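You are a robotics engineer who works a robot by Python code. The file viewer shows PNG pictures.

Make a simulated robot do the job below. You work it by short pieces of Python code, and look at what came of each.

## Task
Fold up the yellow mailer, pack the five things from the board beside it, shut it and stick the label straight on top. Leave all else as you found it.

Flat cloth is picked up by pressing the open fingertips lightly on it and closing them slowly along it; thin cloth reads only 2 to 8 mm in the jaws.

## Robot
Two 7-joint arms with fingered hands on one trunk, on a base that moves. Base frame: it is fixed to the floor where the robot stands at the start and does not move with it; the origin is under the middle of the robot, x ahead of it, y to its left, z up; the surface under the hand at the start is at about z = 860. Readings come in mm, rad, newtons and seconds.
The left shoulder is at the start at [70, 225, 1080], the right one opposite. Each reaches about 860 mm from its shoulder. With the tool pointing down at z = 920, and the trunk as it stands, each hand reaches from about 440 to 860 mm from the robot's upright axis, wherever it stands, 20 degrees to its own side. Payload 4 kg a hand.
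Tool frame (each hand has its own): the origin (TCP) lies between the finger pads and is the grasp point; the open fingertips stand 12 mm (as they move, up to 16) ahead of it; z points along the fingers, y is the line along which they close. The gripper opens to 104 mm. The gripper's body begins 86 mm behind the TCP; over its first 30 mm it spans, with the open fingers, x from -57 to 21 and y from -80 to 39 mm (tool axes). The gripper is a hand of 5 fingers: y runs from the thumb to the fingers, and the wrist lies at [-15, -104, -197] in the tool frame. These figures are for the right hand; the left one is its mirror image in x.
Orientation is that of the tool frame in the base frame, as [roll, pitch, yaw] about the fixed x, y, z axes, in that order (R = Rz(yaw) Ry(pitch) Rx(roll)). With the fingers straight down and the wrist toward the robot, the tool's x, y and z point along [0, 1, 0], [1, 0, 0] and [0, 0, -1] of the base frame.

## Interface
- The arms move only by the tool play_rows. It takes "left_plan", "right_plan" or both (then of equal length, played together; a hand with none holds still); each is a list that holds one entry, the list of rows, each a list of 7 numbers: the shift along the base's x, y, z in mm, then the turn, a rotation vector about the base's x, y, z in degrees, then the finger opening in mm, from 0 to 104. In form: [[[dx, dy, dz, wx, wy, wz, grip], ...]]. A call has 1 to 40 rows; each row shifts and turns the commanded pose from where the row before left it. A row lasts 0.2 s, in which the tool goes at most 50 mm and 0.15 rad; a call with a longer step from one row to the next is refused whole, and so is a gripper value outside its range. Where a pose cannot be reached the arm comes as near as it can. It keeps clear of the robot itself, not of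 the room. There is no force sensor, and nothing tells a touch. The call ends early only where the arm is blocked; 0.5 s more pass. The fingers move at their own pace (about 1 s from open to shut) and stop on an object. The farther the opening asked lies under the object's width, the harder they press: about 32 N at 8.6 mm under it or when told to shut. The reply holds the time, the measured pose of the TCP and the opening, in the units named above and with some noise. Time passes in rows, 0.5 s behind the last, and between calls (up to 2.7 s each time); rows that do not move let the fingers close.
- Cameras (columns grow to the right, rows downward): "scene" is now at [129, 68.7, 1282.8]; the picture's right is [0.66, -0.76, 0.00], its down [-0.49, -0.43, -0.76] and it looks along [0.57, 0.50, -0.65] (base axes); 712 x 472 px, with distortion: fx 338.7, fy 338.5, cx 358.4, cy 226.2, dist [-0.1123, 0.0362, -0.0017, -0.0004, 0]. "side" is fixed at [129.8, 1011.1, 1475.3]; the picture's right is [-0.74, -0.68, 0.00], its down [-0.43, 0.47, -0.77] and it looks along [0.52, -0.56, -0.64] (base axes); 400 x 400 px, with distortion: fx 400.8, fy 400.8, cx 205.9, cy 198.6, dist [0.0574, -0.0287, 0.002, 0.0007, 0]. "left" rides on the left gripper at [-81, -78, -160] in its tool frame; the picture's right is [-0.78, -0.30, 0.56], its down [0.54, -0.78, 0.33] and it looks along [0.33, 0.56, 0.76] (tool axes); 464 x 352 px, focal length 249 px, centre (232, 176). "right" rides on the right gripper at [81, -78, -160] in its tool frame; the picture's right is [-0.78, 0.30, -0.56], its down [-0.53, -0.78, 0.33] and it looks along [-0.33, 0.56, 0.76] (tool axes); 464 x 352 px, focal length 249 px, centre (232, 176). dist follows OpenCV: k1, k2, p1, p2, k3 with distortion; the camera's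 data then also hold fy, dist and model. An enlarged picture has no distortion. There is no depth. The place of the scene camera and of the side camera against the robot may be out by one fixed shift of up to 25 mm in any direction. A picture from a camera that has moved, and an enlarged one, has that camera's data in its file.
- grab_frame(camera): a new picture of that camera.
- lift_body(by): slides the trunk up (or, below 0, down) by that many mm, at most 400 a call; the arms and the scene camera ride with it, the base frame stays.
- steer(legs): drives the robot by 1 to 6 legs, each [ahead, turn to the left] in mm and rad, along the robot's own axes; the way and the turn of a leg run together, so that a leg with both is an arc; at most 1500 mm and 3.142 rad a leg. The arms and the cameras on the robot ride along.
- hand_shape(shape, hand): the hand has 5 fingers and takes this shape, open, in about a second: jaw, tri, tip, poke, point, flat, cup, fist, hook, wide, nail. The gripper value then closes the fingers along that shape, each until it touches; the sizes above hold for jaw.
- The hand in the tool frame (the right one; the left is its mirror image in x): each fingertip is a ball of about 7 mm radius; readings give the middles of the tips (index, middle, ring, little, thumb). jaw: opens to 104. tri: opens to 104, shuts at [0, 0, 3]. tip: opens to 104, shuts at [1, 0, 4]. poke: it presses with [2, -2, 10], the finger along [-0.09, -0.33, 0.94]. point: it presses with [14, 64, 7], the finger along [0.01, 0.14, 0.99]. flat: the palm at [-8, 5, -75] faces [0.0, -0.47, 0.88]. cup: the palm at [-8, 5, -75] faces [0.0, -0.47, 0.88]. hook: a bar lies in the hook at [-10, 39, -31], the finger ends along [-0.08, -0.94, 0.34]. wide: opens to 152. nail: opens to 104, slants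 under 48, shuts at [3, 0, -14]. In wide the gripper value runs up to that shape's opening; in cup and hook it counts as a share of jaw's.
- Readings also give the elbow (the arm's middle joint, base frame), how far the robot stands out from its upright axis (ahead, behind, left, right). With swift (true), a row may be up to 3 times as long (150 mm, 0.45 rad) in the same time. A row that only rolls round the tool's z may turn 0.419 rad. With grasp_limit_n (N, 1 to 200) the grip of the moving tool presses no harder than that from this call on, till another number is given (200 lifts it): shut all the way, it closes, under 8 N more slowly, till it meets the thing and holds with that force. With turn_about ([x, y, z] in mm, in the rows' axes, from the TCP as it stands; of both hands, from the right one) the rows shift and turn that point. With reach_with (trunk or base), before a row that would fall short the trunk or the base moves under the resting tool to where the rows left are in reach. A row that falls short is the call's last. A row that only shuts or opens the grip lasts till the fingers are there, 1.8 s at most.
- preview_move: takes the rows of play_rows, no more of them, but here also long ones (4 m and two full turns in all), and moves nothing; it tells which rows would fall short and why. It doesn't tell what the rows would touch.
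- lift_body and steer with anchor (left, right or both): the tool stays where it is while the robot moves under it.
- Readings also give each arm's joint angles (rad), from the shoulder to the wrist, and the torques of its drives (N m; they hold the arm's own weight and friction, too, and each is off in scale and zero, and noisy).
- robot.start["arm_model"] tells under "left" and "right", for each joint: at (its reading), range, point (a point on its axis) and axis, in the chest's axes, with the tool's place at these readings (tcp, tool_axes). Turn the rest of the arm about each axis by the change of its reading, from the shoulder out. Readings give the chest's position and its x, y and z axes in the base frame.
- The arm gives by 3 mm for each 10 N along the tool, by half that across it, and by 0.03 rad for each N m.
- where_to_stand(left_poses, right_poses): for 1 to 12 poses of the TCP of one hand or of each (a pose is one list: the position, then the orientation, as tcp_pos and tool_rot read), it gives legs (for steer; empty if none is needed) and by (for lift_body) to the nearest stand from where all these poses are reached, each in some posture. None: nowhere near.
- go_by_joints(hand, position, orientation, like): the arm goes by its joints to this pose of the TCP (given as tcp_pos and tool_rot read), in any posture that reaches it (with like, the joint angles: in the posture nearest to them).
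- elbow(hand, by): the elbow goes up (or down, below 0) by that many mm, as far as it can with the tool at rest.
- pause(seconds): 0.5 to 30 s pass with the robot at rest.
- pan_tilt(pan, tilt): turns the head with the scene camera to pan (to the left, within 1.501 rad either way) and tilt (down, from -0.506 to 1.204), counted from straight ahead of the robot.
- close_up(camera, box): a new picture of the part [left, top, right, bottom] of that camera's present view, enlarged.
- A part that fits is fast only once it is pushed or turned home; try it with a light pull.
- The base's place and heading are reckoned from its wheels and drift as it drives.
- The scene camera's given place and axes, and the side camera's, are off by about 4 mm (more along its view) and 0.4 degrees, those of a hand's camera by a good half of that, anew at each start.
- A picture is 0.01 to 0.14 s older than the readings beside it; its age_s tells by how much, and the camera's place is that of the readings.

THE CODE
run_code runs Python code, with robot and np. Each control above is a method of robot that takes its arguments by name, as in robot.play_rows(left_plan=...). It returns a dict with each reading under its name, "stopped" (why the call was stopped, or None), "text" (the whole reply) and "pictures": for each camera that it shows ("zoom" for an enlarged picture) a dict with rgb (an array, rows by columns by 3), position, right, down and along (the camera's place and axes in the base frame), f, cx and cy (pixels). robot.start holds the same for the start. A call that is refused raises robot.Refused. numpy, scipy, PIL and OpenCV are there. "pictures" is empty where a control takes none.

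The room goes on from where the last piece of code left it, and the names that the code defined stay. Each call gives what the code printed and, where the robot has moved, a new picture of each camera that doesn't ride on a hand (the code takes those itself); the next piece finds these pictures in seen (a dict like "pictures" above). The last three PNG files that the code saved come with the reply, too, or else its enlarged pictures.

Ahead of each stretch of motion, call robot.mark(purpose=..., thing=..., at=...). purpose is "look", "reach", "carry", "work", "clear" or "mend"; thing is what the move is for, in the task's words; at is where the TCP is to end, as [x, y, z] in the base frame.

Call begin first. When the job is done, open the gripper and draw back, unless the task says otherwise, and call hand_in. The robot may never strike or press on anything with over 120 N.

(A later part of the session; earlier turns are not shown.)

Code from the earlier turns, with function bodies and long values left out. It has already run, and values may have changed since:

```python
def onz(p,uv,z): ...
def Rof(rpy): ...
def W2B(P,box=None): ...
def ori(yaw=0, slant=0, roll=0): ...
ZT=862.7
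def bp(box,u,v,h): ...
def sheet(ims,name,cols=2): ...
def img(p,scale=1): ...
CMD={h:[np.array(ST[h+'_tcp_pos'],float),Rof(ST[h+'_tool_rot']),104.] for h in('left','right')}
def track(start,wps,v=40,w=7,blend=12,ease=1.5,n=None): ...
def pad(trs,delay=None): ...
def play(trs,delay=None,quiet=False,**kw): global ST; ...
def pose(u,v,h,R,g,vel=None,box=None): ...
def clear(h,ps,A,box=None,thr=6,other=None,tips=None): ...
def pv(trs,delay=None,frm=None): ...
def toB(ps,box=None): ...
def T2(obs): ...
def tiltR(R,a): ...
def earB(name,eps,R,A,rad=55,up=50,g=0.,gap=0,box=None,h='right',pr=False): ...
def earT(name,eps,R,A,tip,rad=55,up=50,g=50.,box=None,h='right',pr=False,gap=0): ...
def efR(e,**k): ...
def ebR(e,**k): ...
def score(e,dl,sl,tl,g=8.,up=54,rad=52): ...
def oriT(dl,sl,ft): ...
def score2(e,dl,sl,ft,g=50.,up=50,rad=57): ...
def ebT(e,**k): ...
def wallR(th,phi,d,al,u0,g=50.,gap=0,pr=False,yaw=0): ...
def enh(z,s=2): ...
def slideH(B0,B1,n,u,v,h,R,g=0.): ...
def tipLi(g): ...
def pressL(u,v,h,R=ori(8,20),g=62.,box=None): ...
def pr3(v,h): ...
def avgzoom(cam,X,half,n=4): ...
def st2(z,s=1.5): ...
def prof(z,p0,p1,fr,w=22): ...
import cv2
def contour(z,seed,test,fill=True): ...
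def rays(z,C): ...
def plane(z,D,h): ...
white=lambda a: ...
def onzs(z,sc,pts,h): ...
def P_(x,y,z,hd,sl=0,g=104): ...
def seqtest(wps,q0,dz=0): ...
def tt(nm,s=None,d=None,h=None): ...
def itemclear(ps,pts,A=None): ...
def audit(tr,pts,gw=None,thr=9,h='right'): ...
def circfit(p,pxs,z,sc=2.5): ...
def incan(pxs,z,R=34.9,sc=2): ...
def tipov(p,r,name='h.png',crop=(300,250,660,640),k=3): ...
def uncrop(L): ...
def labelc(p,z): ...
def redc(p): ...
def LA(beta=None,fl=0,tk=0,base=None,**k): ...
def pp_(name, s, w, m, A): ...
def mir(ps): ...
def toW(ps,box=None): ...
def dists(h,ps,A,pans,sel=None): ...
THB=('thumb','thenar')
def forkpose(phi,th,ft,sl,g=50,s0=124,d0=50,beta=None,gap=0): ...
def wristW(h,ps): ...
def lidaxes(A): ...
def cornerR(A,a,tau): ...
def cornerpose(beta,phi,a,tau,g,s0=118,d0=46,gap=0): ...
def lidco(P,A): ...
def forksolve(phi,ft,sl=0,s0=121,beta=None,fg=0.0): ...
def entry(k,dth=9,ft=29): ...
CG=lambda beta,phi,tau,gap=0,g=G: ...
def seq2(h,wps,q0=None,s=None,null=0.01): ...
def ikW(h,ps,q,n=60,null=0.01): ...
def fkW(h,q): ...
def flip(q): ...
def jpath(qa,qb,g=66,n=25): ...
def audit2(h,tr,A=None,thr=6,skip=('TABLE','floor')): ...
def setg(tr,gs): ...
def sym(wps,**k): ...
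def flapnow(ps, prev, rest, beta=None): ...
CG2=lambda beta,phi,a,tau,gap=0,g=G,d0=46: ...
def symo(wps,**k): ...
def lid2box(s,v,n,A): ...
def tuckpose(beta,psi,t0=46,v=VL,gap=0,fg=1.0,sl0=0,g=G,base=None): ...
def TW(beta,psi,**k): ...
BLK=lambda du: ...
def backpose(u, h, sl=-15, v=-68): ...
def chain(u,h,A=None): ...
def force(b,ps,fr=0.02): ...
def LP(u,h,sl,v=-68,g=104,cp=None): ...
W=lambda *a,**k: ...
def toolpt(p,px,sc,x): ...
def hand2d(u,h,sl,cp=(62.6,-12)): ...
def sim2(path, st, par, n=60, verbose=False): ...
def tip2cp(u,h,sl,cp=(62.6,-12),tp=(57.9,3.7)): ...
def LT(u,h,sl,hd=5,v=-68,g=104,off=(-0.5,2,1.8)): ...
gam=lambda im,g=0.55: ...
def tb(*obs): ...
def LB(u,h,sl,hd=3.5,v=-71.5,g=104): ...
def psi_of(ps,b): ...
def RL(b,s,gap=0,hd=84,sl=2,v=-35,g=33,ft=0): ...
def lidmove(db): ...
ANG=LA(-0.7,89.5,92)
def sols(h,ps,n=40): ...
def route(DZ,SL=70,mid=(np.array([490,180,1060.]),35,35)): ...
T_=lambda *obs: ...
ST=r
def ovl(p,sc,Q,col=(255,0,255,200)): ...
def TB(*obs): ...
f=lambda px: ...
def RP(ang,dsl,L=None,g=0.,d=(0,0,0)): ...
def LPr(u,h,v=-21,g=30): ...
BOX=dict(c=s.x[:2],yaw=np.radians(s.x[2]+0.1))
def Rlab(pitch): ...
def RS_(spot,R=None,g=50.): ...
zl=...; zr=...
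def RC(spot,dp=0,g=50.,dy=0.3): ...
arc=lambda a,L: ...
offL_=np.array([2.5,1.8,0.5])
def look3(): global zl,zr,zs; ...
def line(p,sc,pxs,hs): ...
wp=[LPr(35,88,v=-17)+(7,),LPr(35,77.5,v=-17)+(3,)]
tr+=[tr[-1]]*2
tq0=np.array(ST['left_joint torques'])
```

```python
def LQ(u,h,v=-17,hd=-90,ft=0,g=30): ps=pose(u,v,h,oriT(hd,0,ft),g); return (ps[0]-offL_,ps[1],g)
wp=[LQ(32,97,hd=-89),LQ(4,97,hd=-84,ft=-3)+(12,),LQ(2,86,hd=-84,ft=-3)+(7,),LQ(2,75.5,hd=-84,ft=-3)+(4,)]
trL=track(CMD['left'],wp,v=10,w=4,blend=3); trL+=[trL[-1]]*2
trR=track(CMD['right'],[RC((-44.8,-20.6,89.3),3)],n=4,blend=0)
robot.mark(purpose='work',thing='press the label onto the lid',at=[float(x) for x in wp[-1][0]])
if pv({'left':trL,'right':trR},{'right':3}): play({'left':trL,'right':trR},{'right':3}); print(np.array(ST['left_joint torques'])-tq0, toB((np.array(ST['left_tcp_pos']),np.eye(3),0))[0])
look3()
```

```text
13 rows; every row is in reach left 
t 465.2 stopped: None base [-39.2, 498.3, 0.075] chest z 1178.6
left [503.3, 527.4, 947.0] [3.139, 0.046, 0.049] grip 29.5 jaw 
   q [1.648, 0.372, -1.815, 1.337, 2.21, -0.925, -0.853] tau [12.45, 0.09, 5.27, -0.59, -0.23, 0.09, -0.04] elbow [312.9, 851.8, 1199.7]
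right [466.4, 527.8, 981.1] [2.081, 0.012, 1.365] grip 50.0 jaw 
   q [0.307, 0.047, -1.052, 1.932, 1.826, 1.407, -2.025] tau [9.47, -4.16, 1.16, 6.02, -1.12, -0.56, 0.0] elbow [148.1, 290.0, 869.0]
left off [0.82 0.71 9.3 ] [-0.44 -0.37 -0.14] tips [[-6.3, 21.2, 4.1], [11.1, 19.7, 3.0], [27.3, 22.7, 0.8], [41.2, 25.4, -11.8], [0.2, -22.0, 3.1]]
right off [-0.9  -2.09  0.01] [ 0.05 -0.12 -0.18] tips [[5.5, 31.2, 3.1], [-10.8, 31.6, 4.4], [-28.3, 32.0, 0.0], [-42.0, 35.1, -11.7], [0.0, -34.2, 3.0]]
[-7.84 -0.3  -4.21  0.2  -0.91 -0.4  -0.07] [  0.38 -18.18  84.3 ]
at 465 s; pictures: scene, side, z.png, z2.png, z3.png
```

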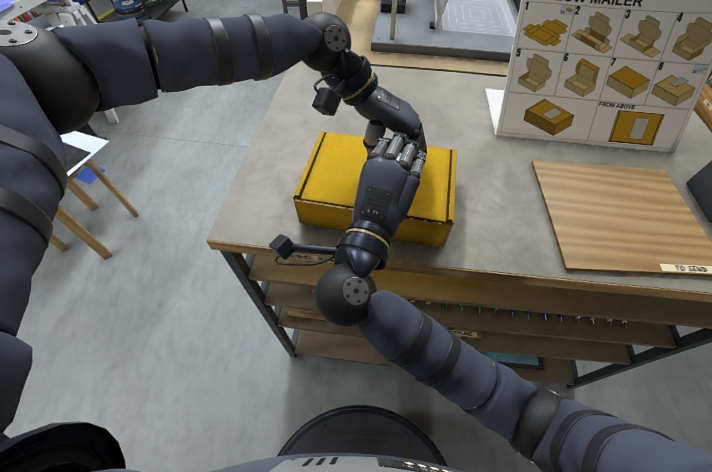

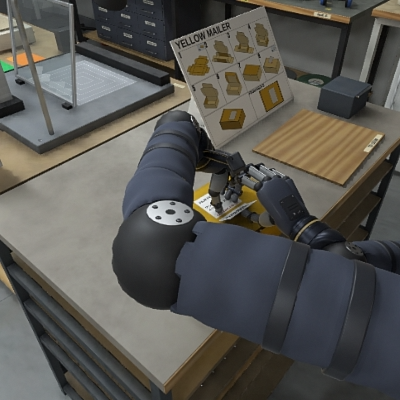

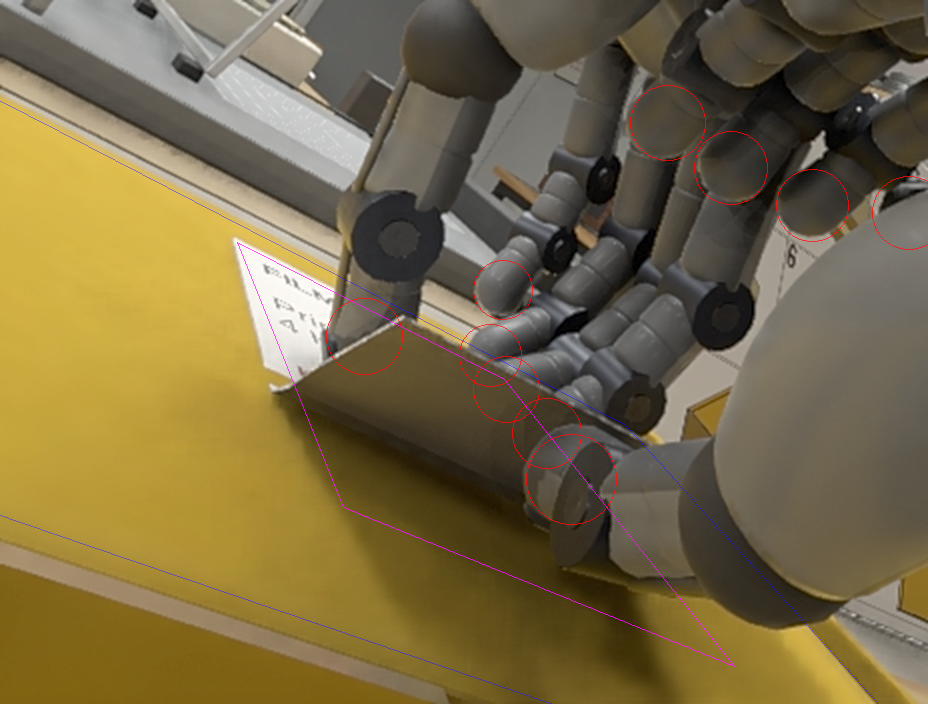

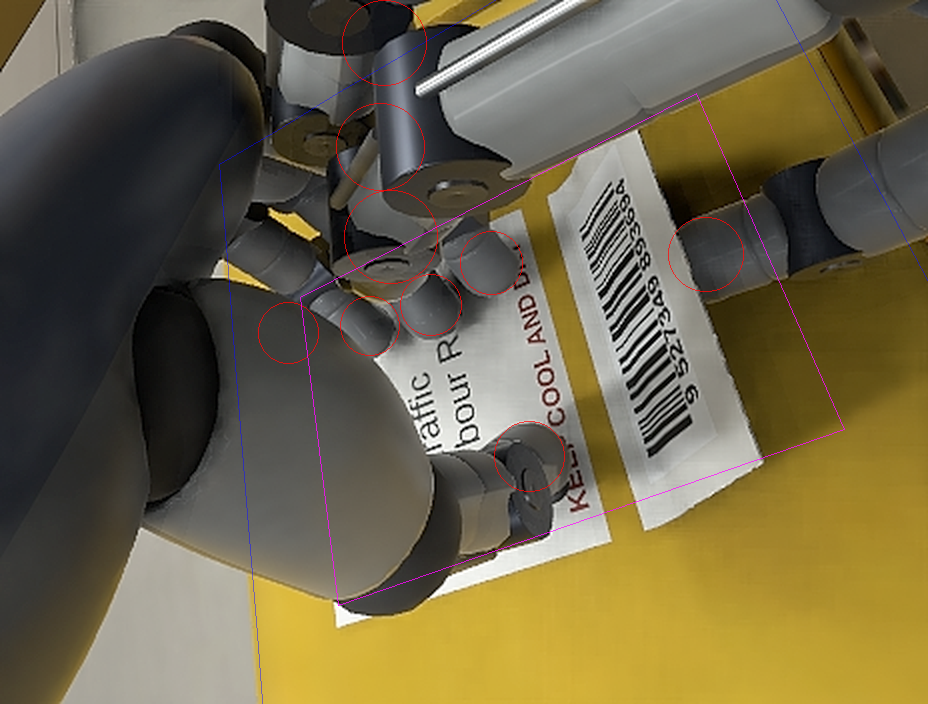

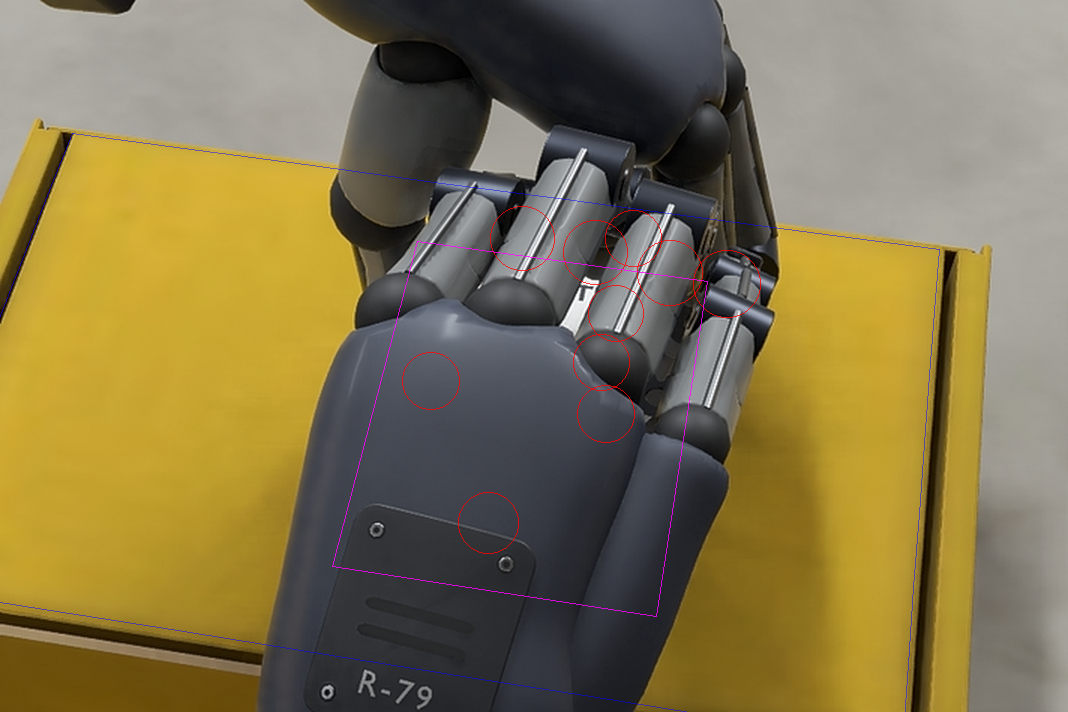

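```python
wR=[RC((-58,-20.6,89.8),3)]
tr=track(CMD['right'],wR,v=4,blend=0)
robot.mark(purpose='clear',thing='label',at=[float(x) for x in wR[-1][0]])
play({'right':tr}); look3()
```

```text
t 466.7 stopped: None base [-39.2, 498.3, 0.075] chest z 1178.7
left [503.9, 529.1, 945.9] [3.135, 0.043, 0.05] grip 31.3 jaw 
   q [1.646, 0.375, -1.813, 1.339, 2.211, -0.923, -0.857] tau [12.49, -0.87, 5.32, -0.47, -0.2, 0.38, -0.04] elbow [312.9, 853.9, 1196.1]
right [453.7, 530.8, 979.7] [2.081, 0.012, 1.365] grip 50.0 jaw 
   q [0.284, 0.044, -1.073, 1.95, 1.799, 1.422, -2.032] tau [9.09, -5.21, 1.0, 5.91, -1.2, -0.51, 0.01] elbow [140.8, 290.0, 864.7]
left off [1.42 2.41 8.2 ] [-0.66 -0.55 -0.08] tips 
right off [-0.42  0.21 -1.89] [ 0.05 -0.12 -0.18] tips [[5.5, 31.2, 3.1], [-10.8, 31.6, 4.4], [-28.3, 32.0, 0.0], [-42.0, 35.1, -11.7], [0.0, -34.2, 3.0]]
at 467 s; pictures: scene, side, z.png, z2.png, z3.png
```

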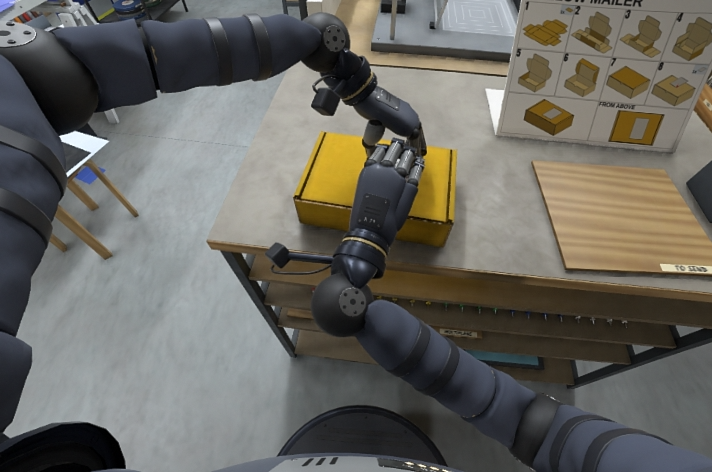

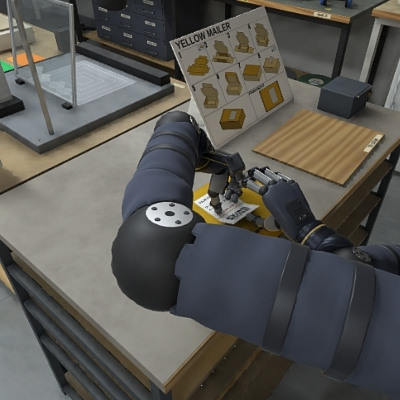

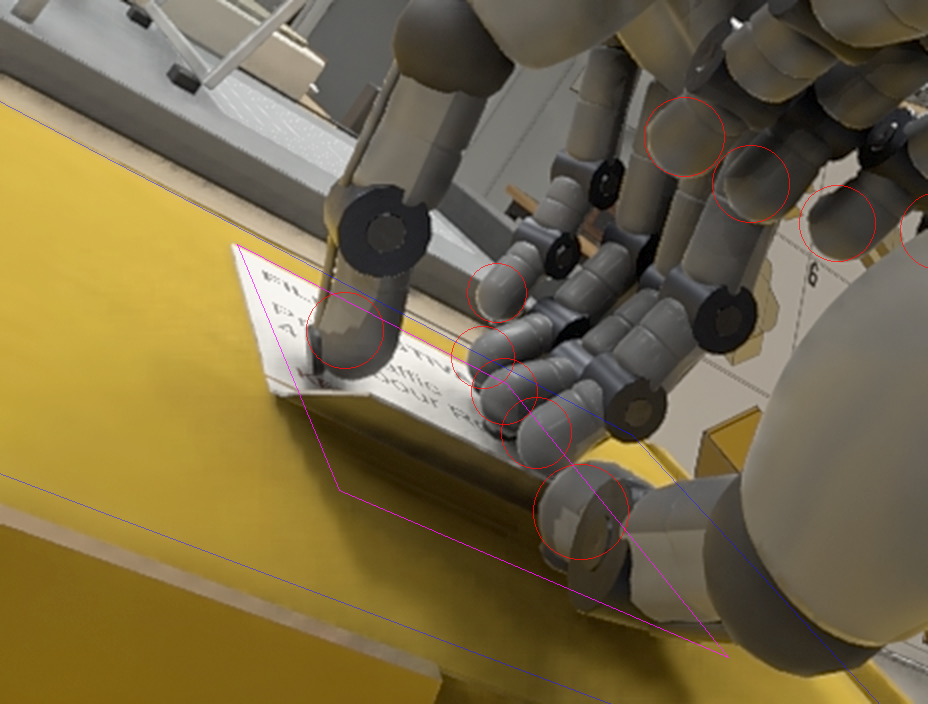

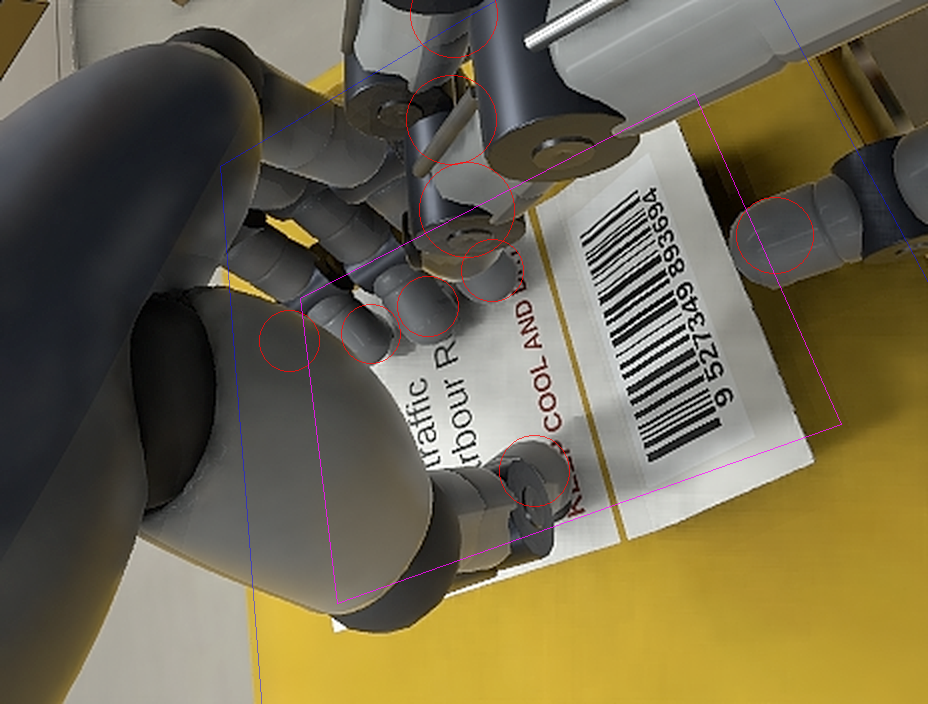

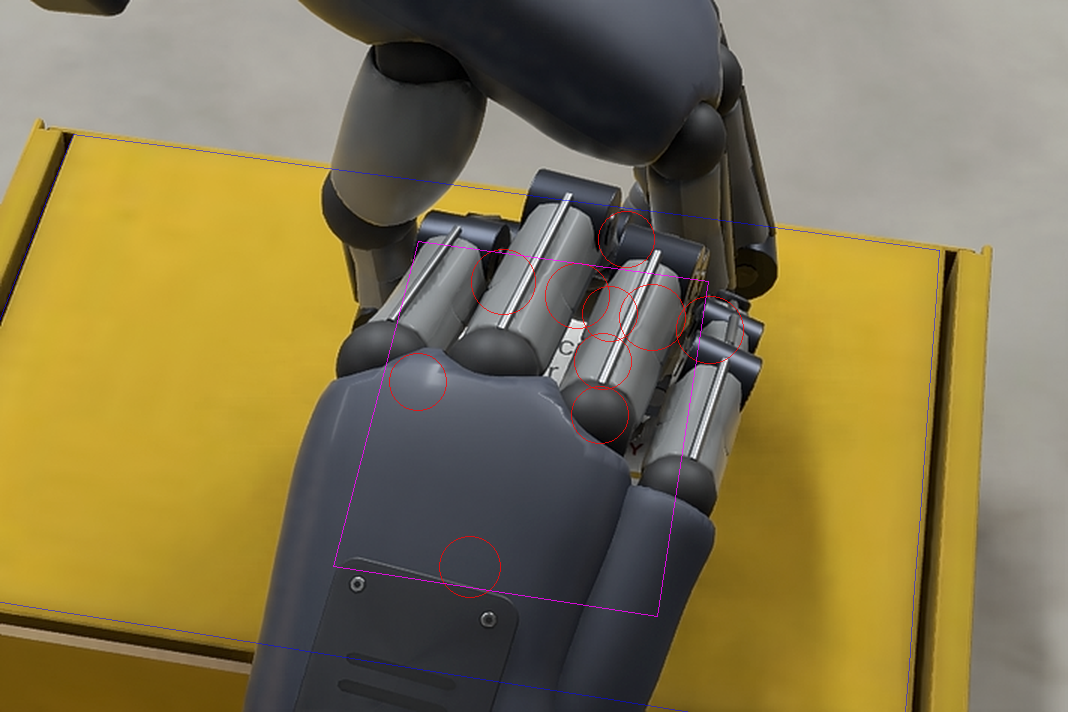

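```python
p0,R0_,_=CMD['right']
rest=(np.array([425,335,1000.]),ori(0,62),70.)
trR=track(CMD['right'],[RC((-80,-20.6,91),3)+(9,),RC((-100,-40,108),3)+(18,),rest],v=32,w=5,blend=5)
print([round(dists('right',toB(ps),ANG,['lid','front','outR','spR'])[0],1) for ps in trR])
wp=[LQ(0,98,hd=-85,ft=-2),LQ(-39,102)+(12,),LQ(-41,86)+(7,),LQ(-41,75)+(4,)]
trL=track(CMD['left'],wp,v=10,w=4,blend=3); trL+=[trL[-1]]*2
dl={'left':6}; P=pad({'left':trL,'right':trR},dl)
print([clear('left',a,ANG,thr=-19,other=b) for a,b in zip(P['left'],P['right'])])
robot.mark(purpose='work',thing='press the label onto the lid',at=[float(x) for x in wp[-1][0]])
if pv({'left':trL,'right':trR},dl):
    play({'left':trL,'right':trR},dl); print(np.array(ST['left_joint torques'])-tq0, toB((np.array(ST['left_tcp_pos']),np.eye(3),0))[0])
    look3()
```

```text
[9.6, 10.1, 10.6, 14.9, 25.2, 27.0, 24.7, 22.6, 25.9, 47.2, 72.1, 81.6]
['OTHER indextip/thenar:16.1', 'OTHER indextip/thenar:22.0', 'OTHER indextip/thenar:29.3', '', '', '', '', '', '', '', '', '', '', '', '', '', '', '', '', '', '']
21 rows; every row is in reach left 
t 471.9 stopped: None base [-39.2, 498.3, 0.075] chest z 1177.7
left [459.8, 530.7, 945.2] [-3.14, -0.002, -0.056] grip 29.2 jaw 
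   q [1.676, 0.452, -1.831, 1.55, 2.15, -0.871, -0.845] tau [12.02, -1.09, 5.46, -0.74, -0.15, 0.22, -0.02] elbow [300.2, 877.8, 1206.4]
right [425.7, 334.8, 999.6] [2.059, 0.0, 1.566] grip 69.5 jaw 
   q [0.059, 0.887, -0.817, 2.485, 2.093, 1.199, -1.707] tau [6.76, 6.6, 3.25, 5.73, -1.04, -0.31, 0.04] elbow [84.2, 37.5, 960.1]
left off [0.26 1.73 8.  ] [ 0.08 -0.12 -0.17] tips [[-6.3, 21.2, 4.1], [10.1, 20.9, 4.6], [27.3, 22.7, 0.8], [41.2, 25.4, -11.8], [0.5, -22.8, 3.2]]
right off [ 0.7 -0.2 -0.4] [-0.   -0.03 -0.27] tips [[5.8, 42.3, 4.5], [-10.3, 41.7, 4.1], [-28.6, 42.3, -0.3], [-42.2, 44.5, -13.2], [0.6, -43.2, 3.1]]
[-8.27 -1.48 -4.02  0.05 -0.83 -0.27 -0.05] [-43.23 -17.19  82.5 ]
at 472 s; pictures: scene, side, z.png, z2.png, z3.png
```

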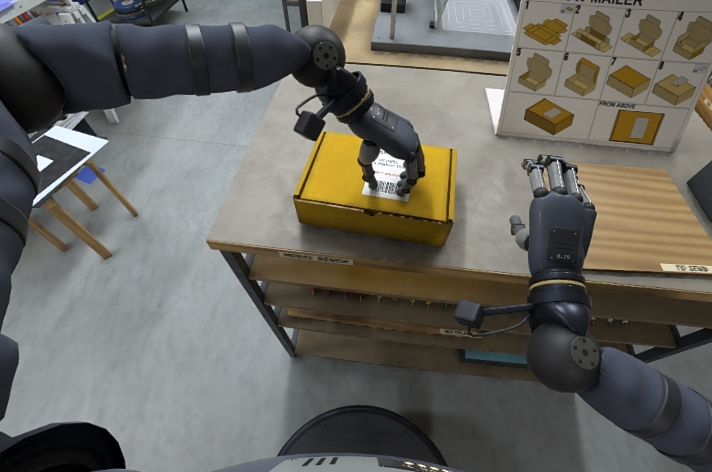

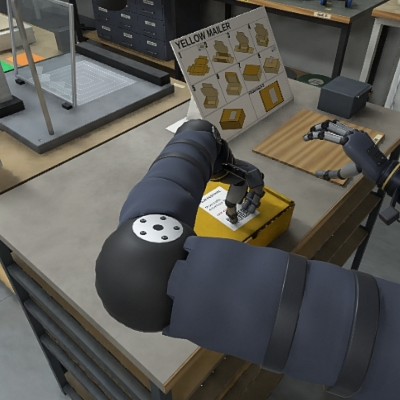

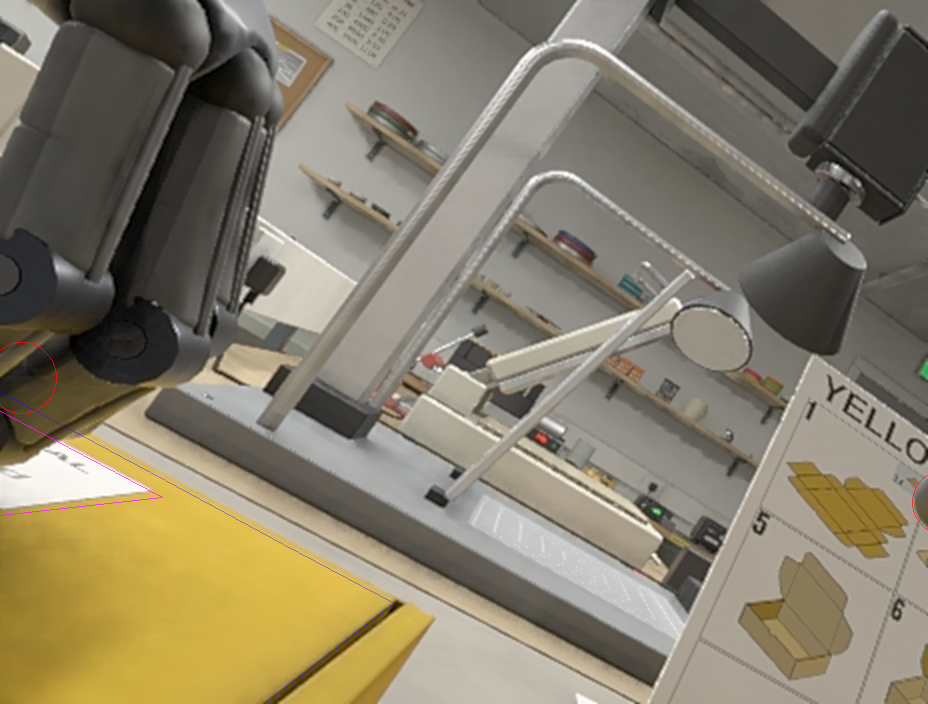

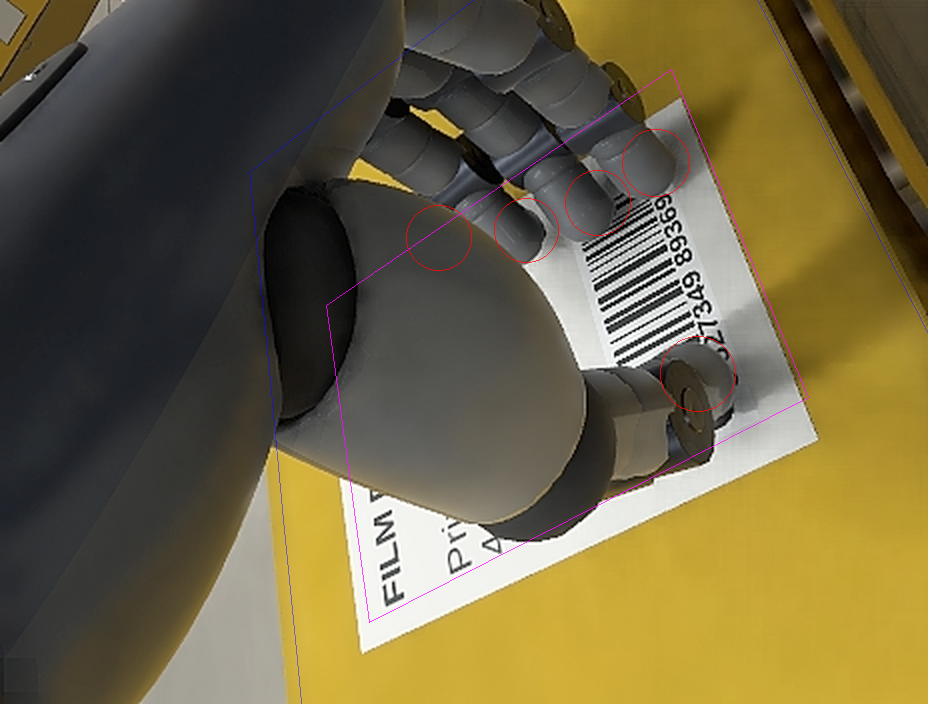

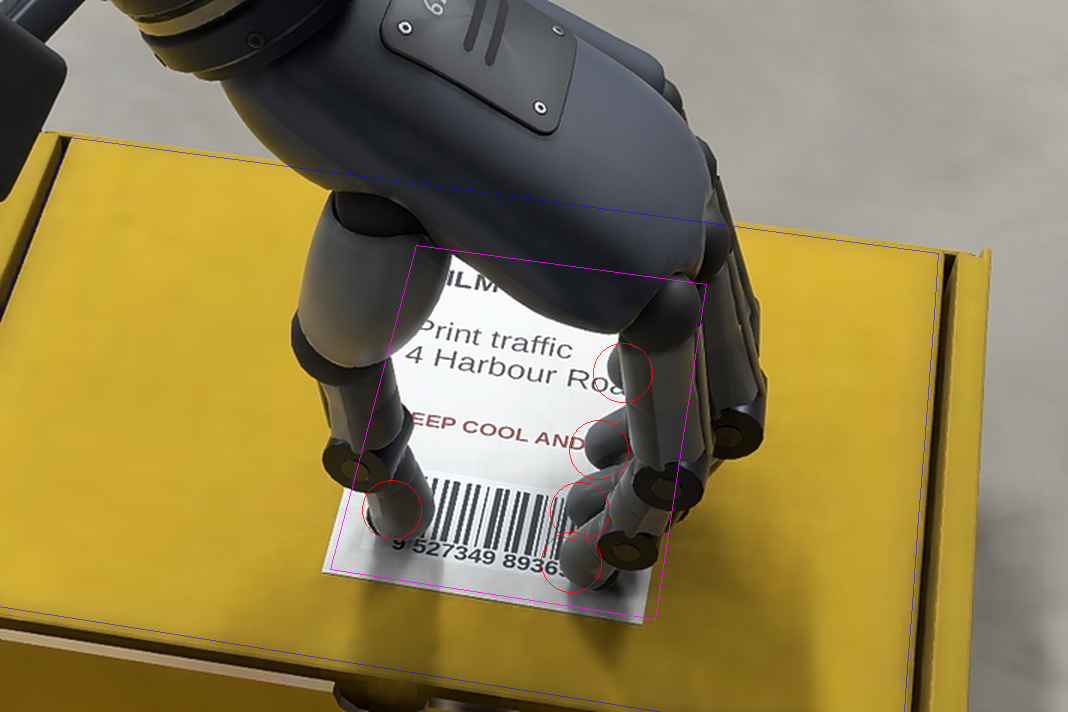

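```python
wp=[LQ(-38,94),LQ(33,95)+(20,),LQ(36,86)+(7,),LQ(36,75.5)+(4,)]
trL=track(CMD['left'],wp,v=10,w=4,blend=3); trL+=[trL[-1]]*2
robot.mark(purpose='work',thing='press the label onto the lid',at=[float(x) for x in wp[-1][0]])
if pv({'left':trL}):
    play({'left':trL}); print(np.array(ST['left_joint torques'])-tq0, toB((np.array(ST['left_tcp_pos']),np.eye(3),0))[0])
    wo=[LQ(36,104,v=-14)+(12,),LQ(20,150,v=70,g=55),pose(-10,235,175,ori(-75,5),90)]
    trL=track(CMD['left'],wo,v=36,w=5,blend=10)
    robot.mark(purpose='clear',thing='mailer',at=[float(x) for x in wo[-1][0]])
    if pv({'left':trL}): play({'left':trL})
zs=avgzoom('scene',bp(BOX,0,0,55),115,n=6); gam(img(zs,1.5),0.9).save('z3.png')
zd=avgzoom('side',bp(BOX,0,0,50),160,n=6); gam(img(zd,2.2),0.9).save('z2.png')
zl=avgzoom('left',bp(BOX,0,0,60),150); gam(img(zl,2),0.8).save('z.png')
```

```text
13 rows; every row is in reach left 
t 474.9 stopped: None base [-39.2, 498.3, 0.075] chest z 1179.2
left [537.5, 526.8, 947.7] [3.139, 0.0, -0.057] grip 32.5 jaw 
   q [1.604, 0.284, -1.759, 1.124, 2.241, -1.045, -1.065] tau [13.14, 0.05, 5.24, -0.4, -0.16, 0.34, -0.16] elbow [323.4, 827.0, 1188.5]
right [425.5, 334.9, 999.7] [2.059, 0.0, 1.568] grip 69.5 jaw 
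   q [0.056, 0.887, -0.819, 2.482, 2.087, 1.197, -1.702] tau [6.9, 6.2, 3.1, 5.87, -1.11, -0.22, 0.0] elbow [82.4, 35.7, 958.1]
left off [ 1.07  1.9  10.  ] [-0.15  0.01 -0.23] tips [[-6.3, 21.2, 4.1], [10.7, 20.8, 2.3], [27.3, 22.7, 0.8], [41.2, 25.4, -11.8], [-1.5, -23.4, 3.5]]
right off [ 0.5 -0.1 -0.3] [-0.   -0.03 -0.16] tips 
[-7.15 -0.34 -4.24  0.39 -0.84 -0.15 -0.19] [ 34.57 -16.97  85.  ]
12 rows; every row is in reach left 
t 477.8 stopped: None base [-39.2, 498.3, 0.075] chest z 1177.1
left [508.3, 781.7, 1039.1] [3.054, -0.001, 0.202] grip 91.4 jaw 
   q [1.754, 0.916, -1.709, 1.354, 2.321, -1.232, -1.114] tau [16.21, -2.01, 9.7, -1.23, 0.82, 0.37, 0.04] elbow [201.9, 993.5, 1214.3]
right [425.7, 335.7, 998.6] [2.059, 0.0, 1.568] grip 69.5 jaw 
   q [0.059, 0.887, -0.817, 2.485, 2.094, 1.199, -1.707] tau [5.95, 5.76, 3.01, 5.53, -1.15, -0.23, 0.01] elbow [83.3, 38.1, 960.9]
left off [1.97 0.92 1.4 ] [-0.01 -0.06 -0.39] tips [[-6.0, 51.5, 4.4], [11.0, 52.6, 4.6], [27.9, 52.2, -0.1], [43.7, 52.2, -16.1], [-0.4, -52.8, 3.5]]
right off [ 0.7  0.7 -1.4] [-0.   -0.03 -0.16] tips
at 478 s; pictures: scene, side, z3.png, z2.png, z.png
```

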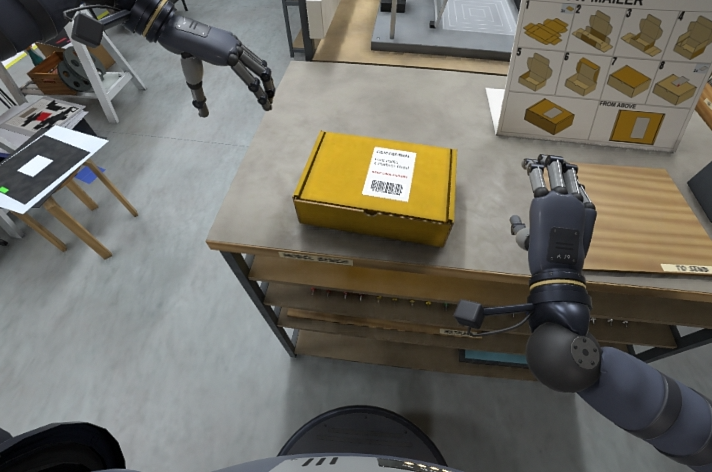

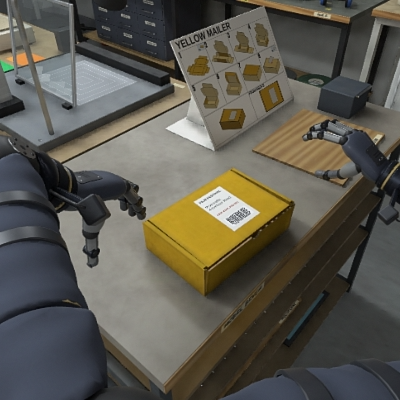

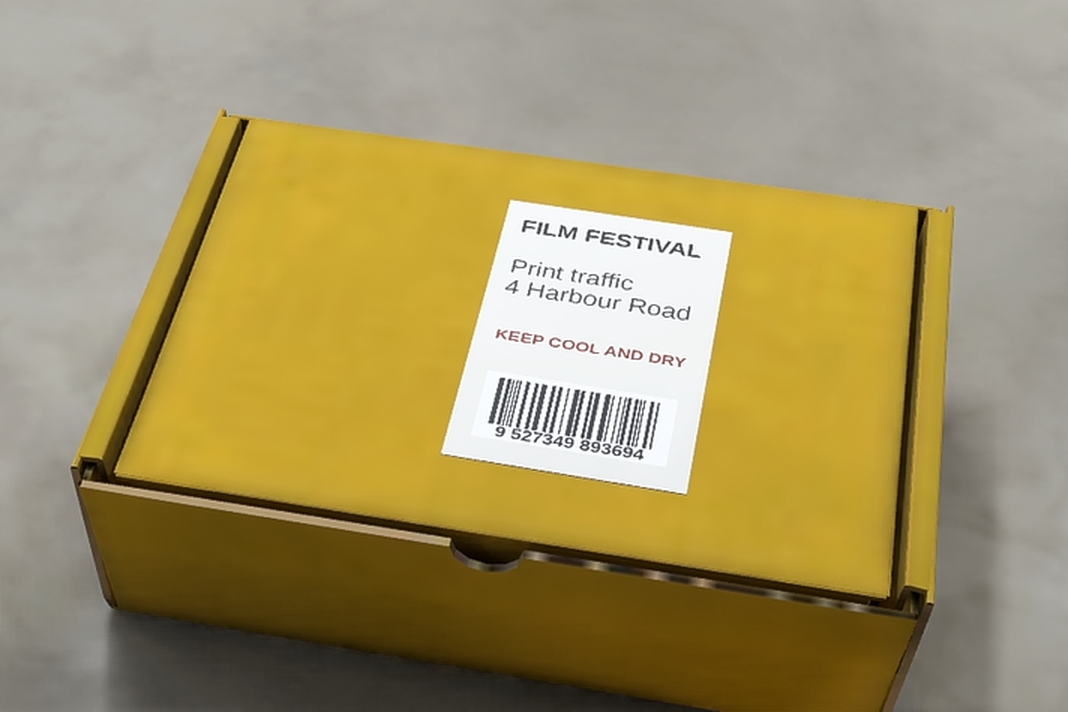

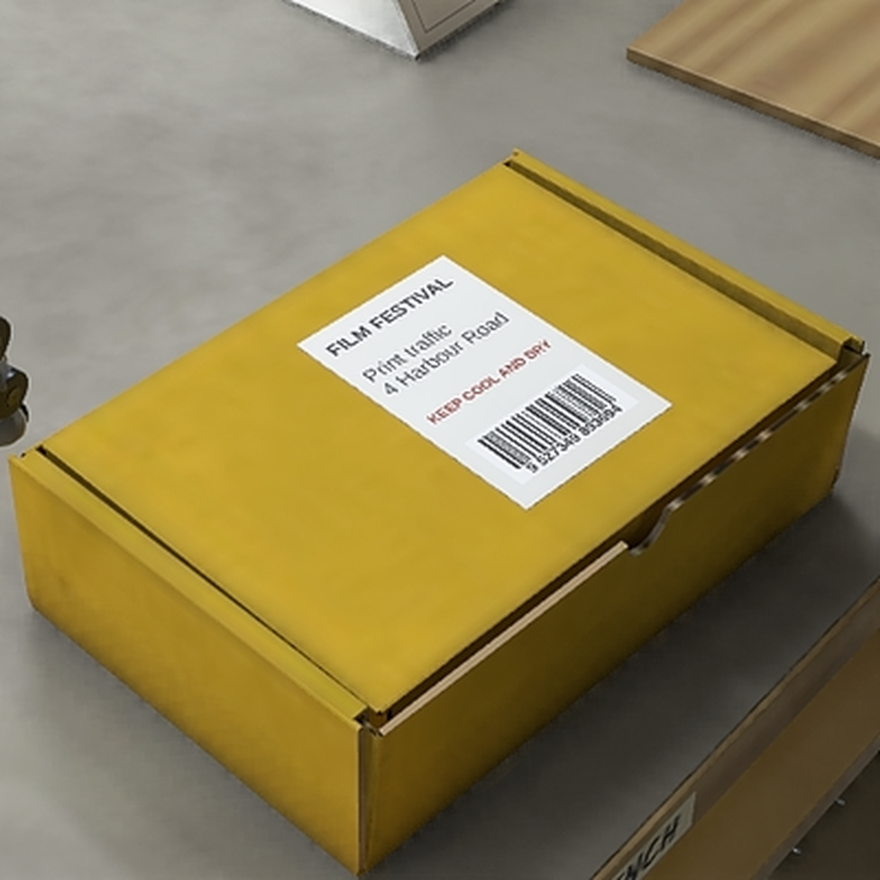

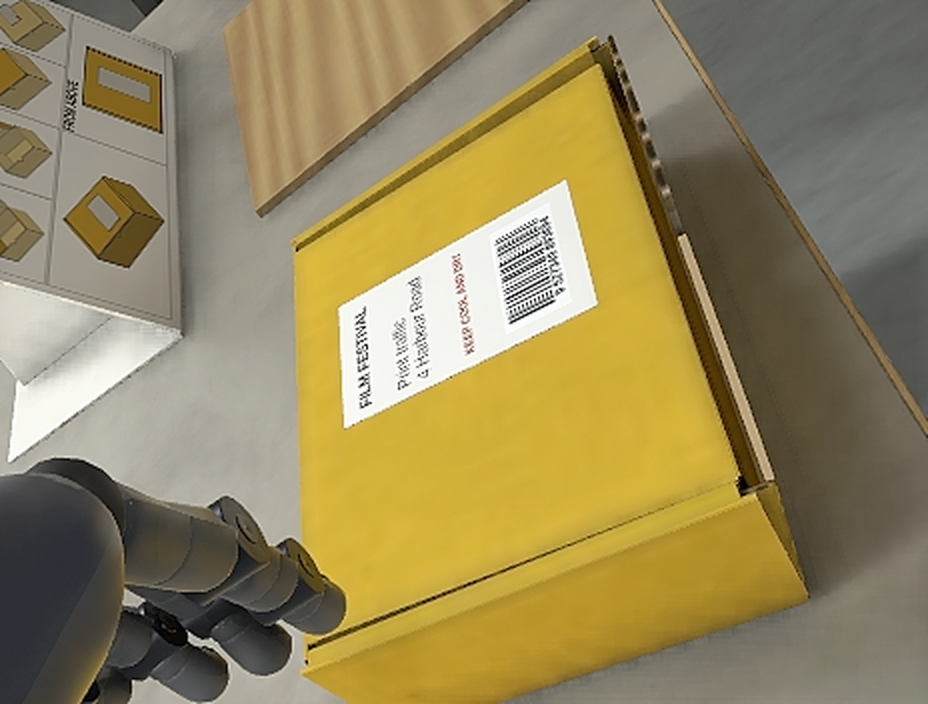

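```python
Hm=cv2.getPerspectiveTransform(np.float32([(249,119),(918,209),(888,597),(116,471)]),np.float32([(83,118),(83,-118),(-84,-118),(-84,118)]))
q=cv2.perspectiveTransform(np.float32([[(511,200),(732,233),(687,493),(442,453)]]),Hm)[0]; print(q.round(1),q.mean(0))
print('edges',[round((np.degrees(np.arctan2(*(q[(i+1)%4]-q[i])[::-1]))+45)%90-45,2) for i in range(4)])
for nm,a,b in(('lid FL',(116,471),(371,711)),('lid FR',(888,597),(838,361)),('lid BL',(249,119),(46,447)),('wall FL',(80,488),(383,735)),('wall FR',(919,617),(862,356)),('label NL',(442,453),(526,509)),('label FL',(511,200),(298,344))):
    print(nm,TB((zs,a,1.5),(zd,b,2.2)))
a=robot.start['pictures']['side']; b=robot.grab_frame(camera='side')['pictures']['side']
sheet([img(a,1.6),img(b,1.6)],'z.png')
```

```text
[[ 60.   18.8]
 [ 58.8 -57.3]
 [-56.9 -55.9]
 [-56.4  20.3]] [  1.38 -18.53]
edges [np.float32(-0.91), np.float32(-0.68), np.float32(-0.39), np.float32(-0.78)]
lid FL (array([-81.2, 117.4,  66.9]), array([0., 0.]))
lid FR (array([ -84.6, -118.9,   69.2]), array([0.4, 0.4]))
lid BL (array([ 78.9, 117.2,  73.9]), array([1., 1.]))
wall FL (array([-93.3, 124.4,  71.5]), array([0.1, 0.1]))
wall FR (array([ -88.8, -128.4,   68. ]), array([0.1, 0.1]))
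label NL (array([-56.7,  19.4,  69.8]), array([0.3, 0.3]))
label FL (array([56.5, 18. , 73.9]), array([0.3, 0.3]))
at 478 s; pictures: z.png
```

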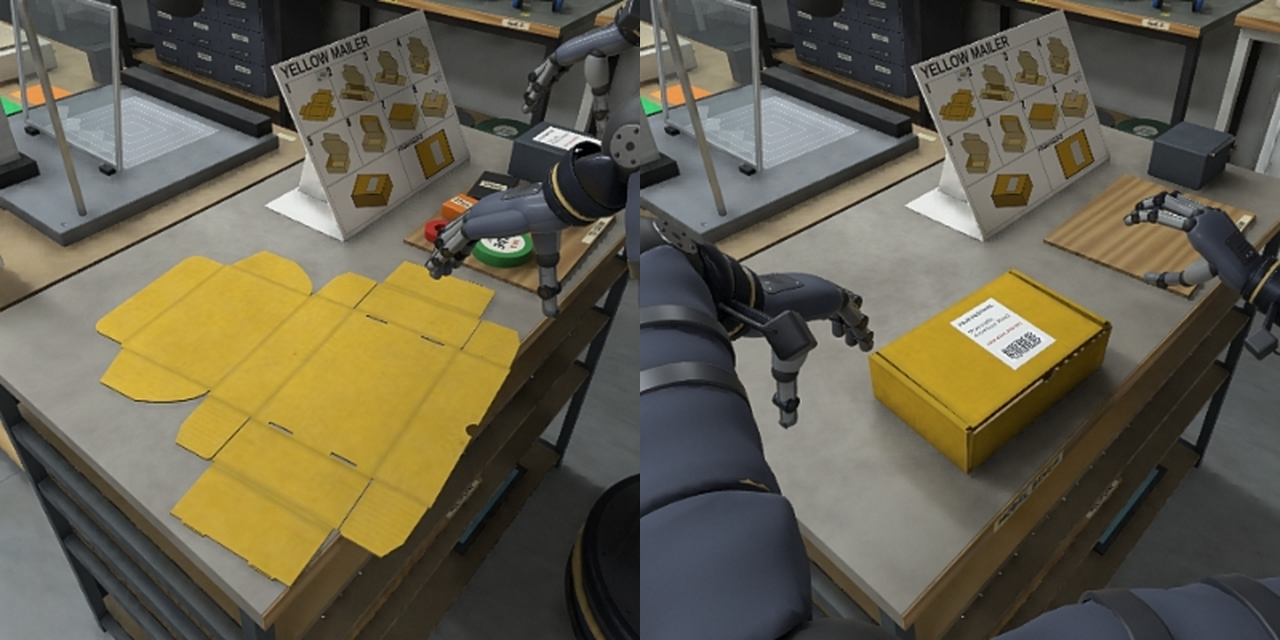

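Request:
hand_in()

```text
Handed in.
```

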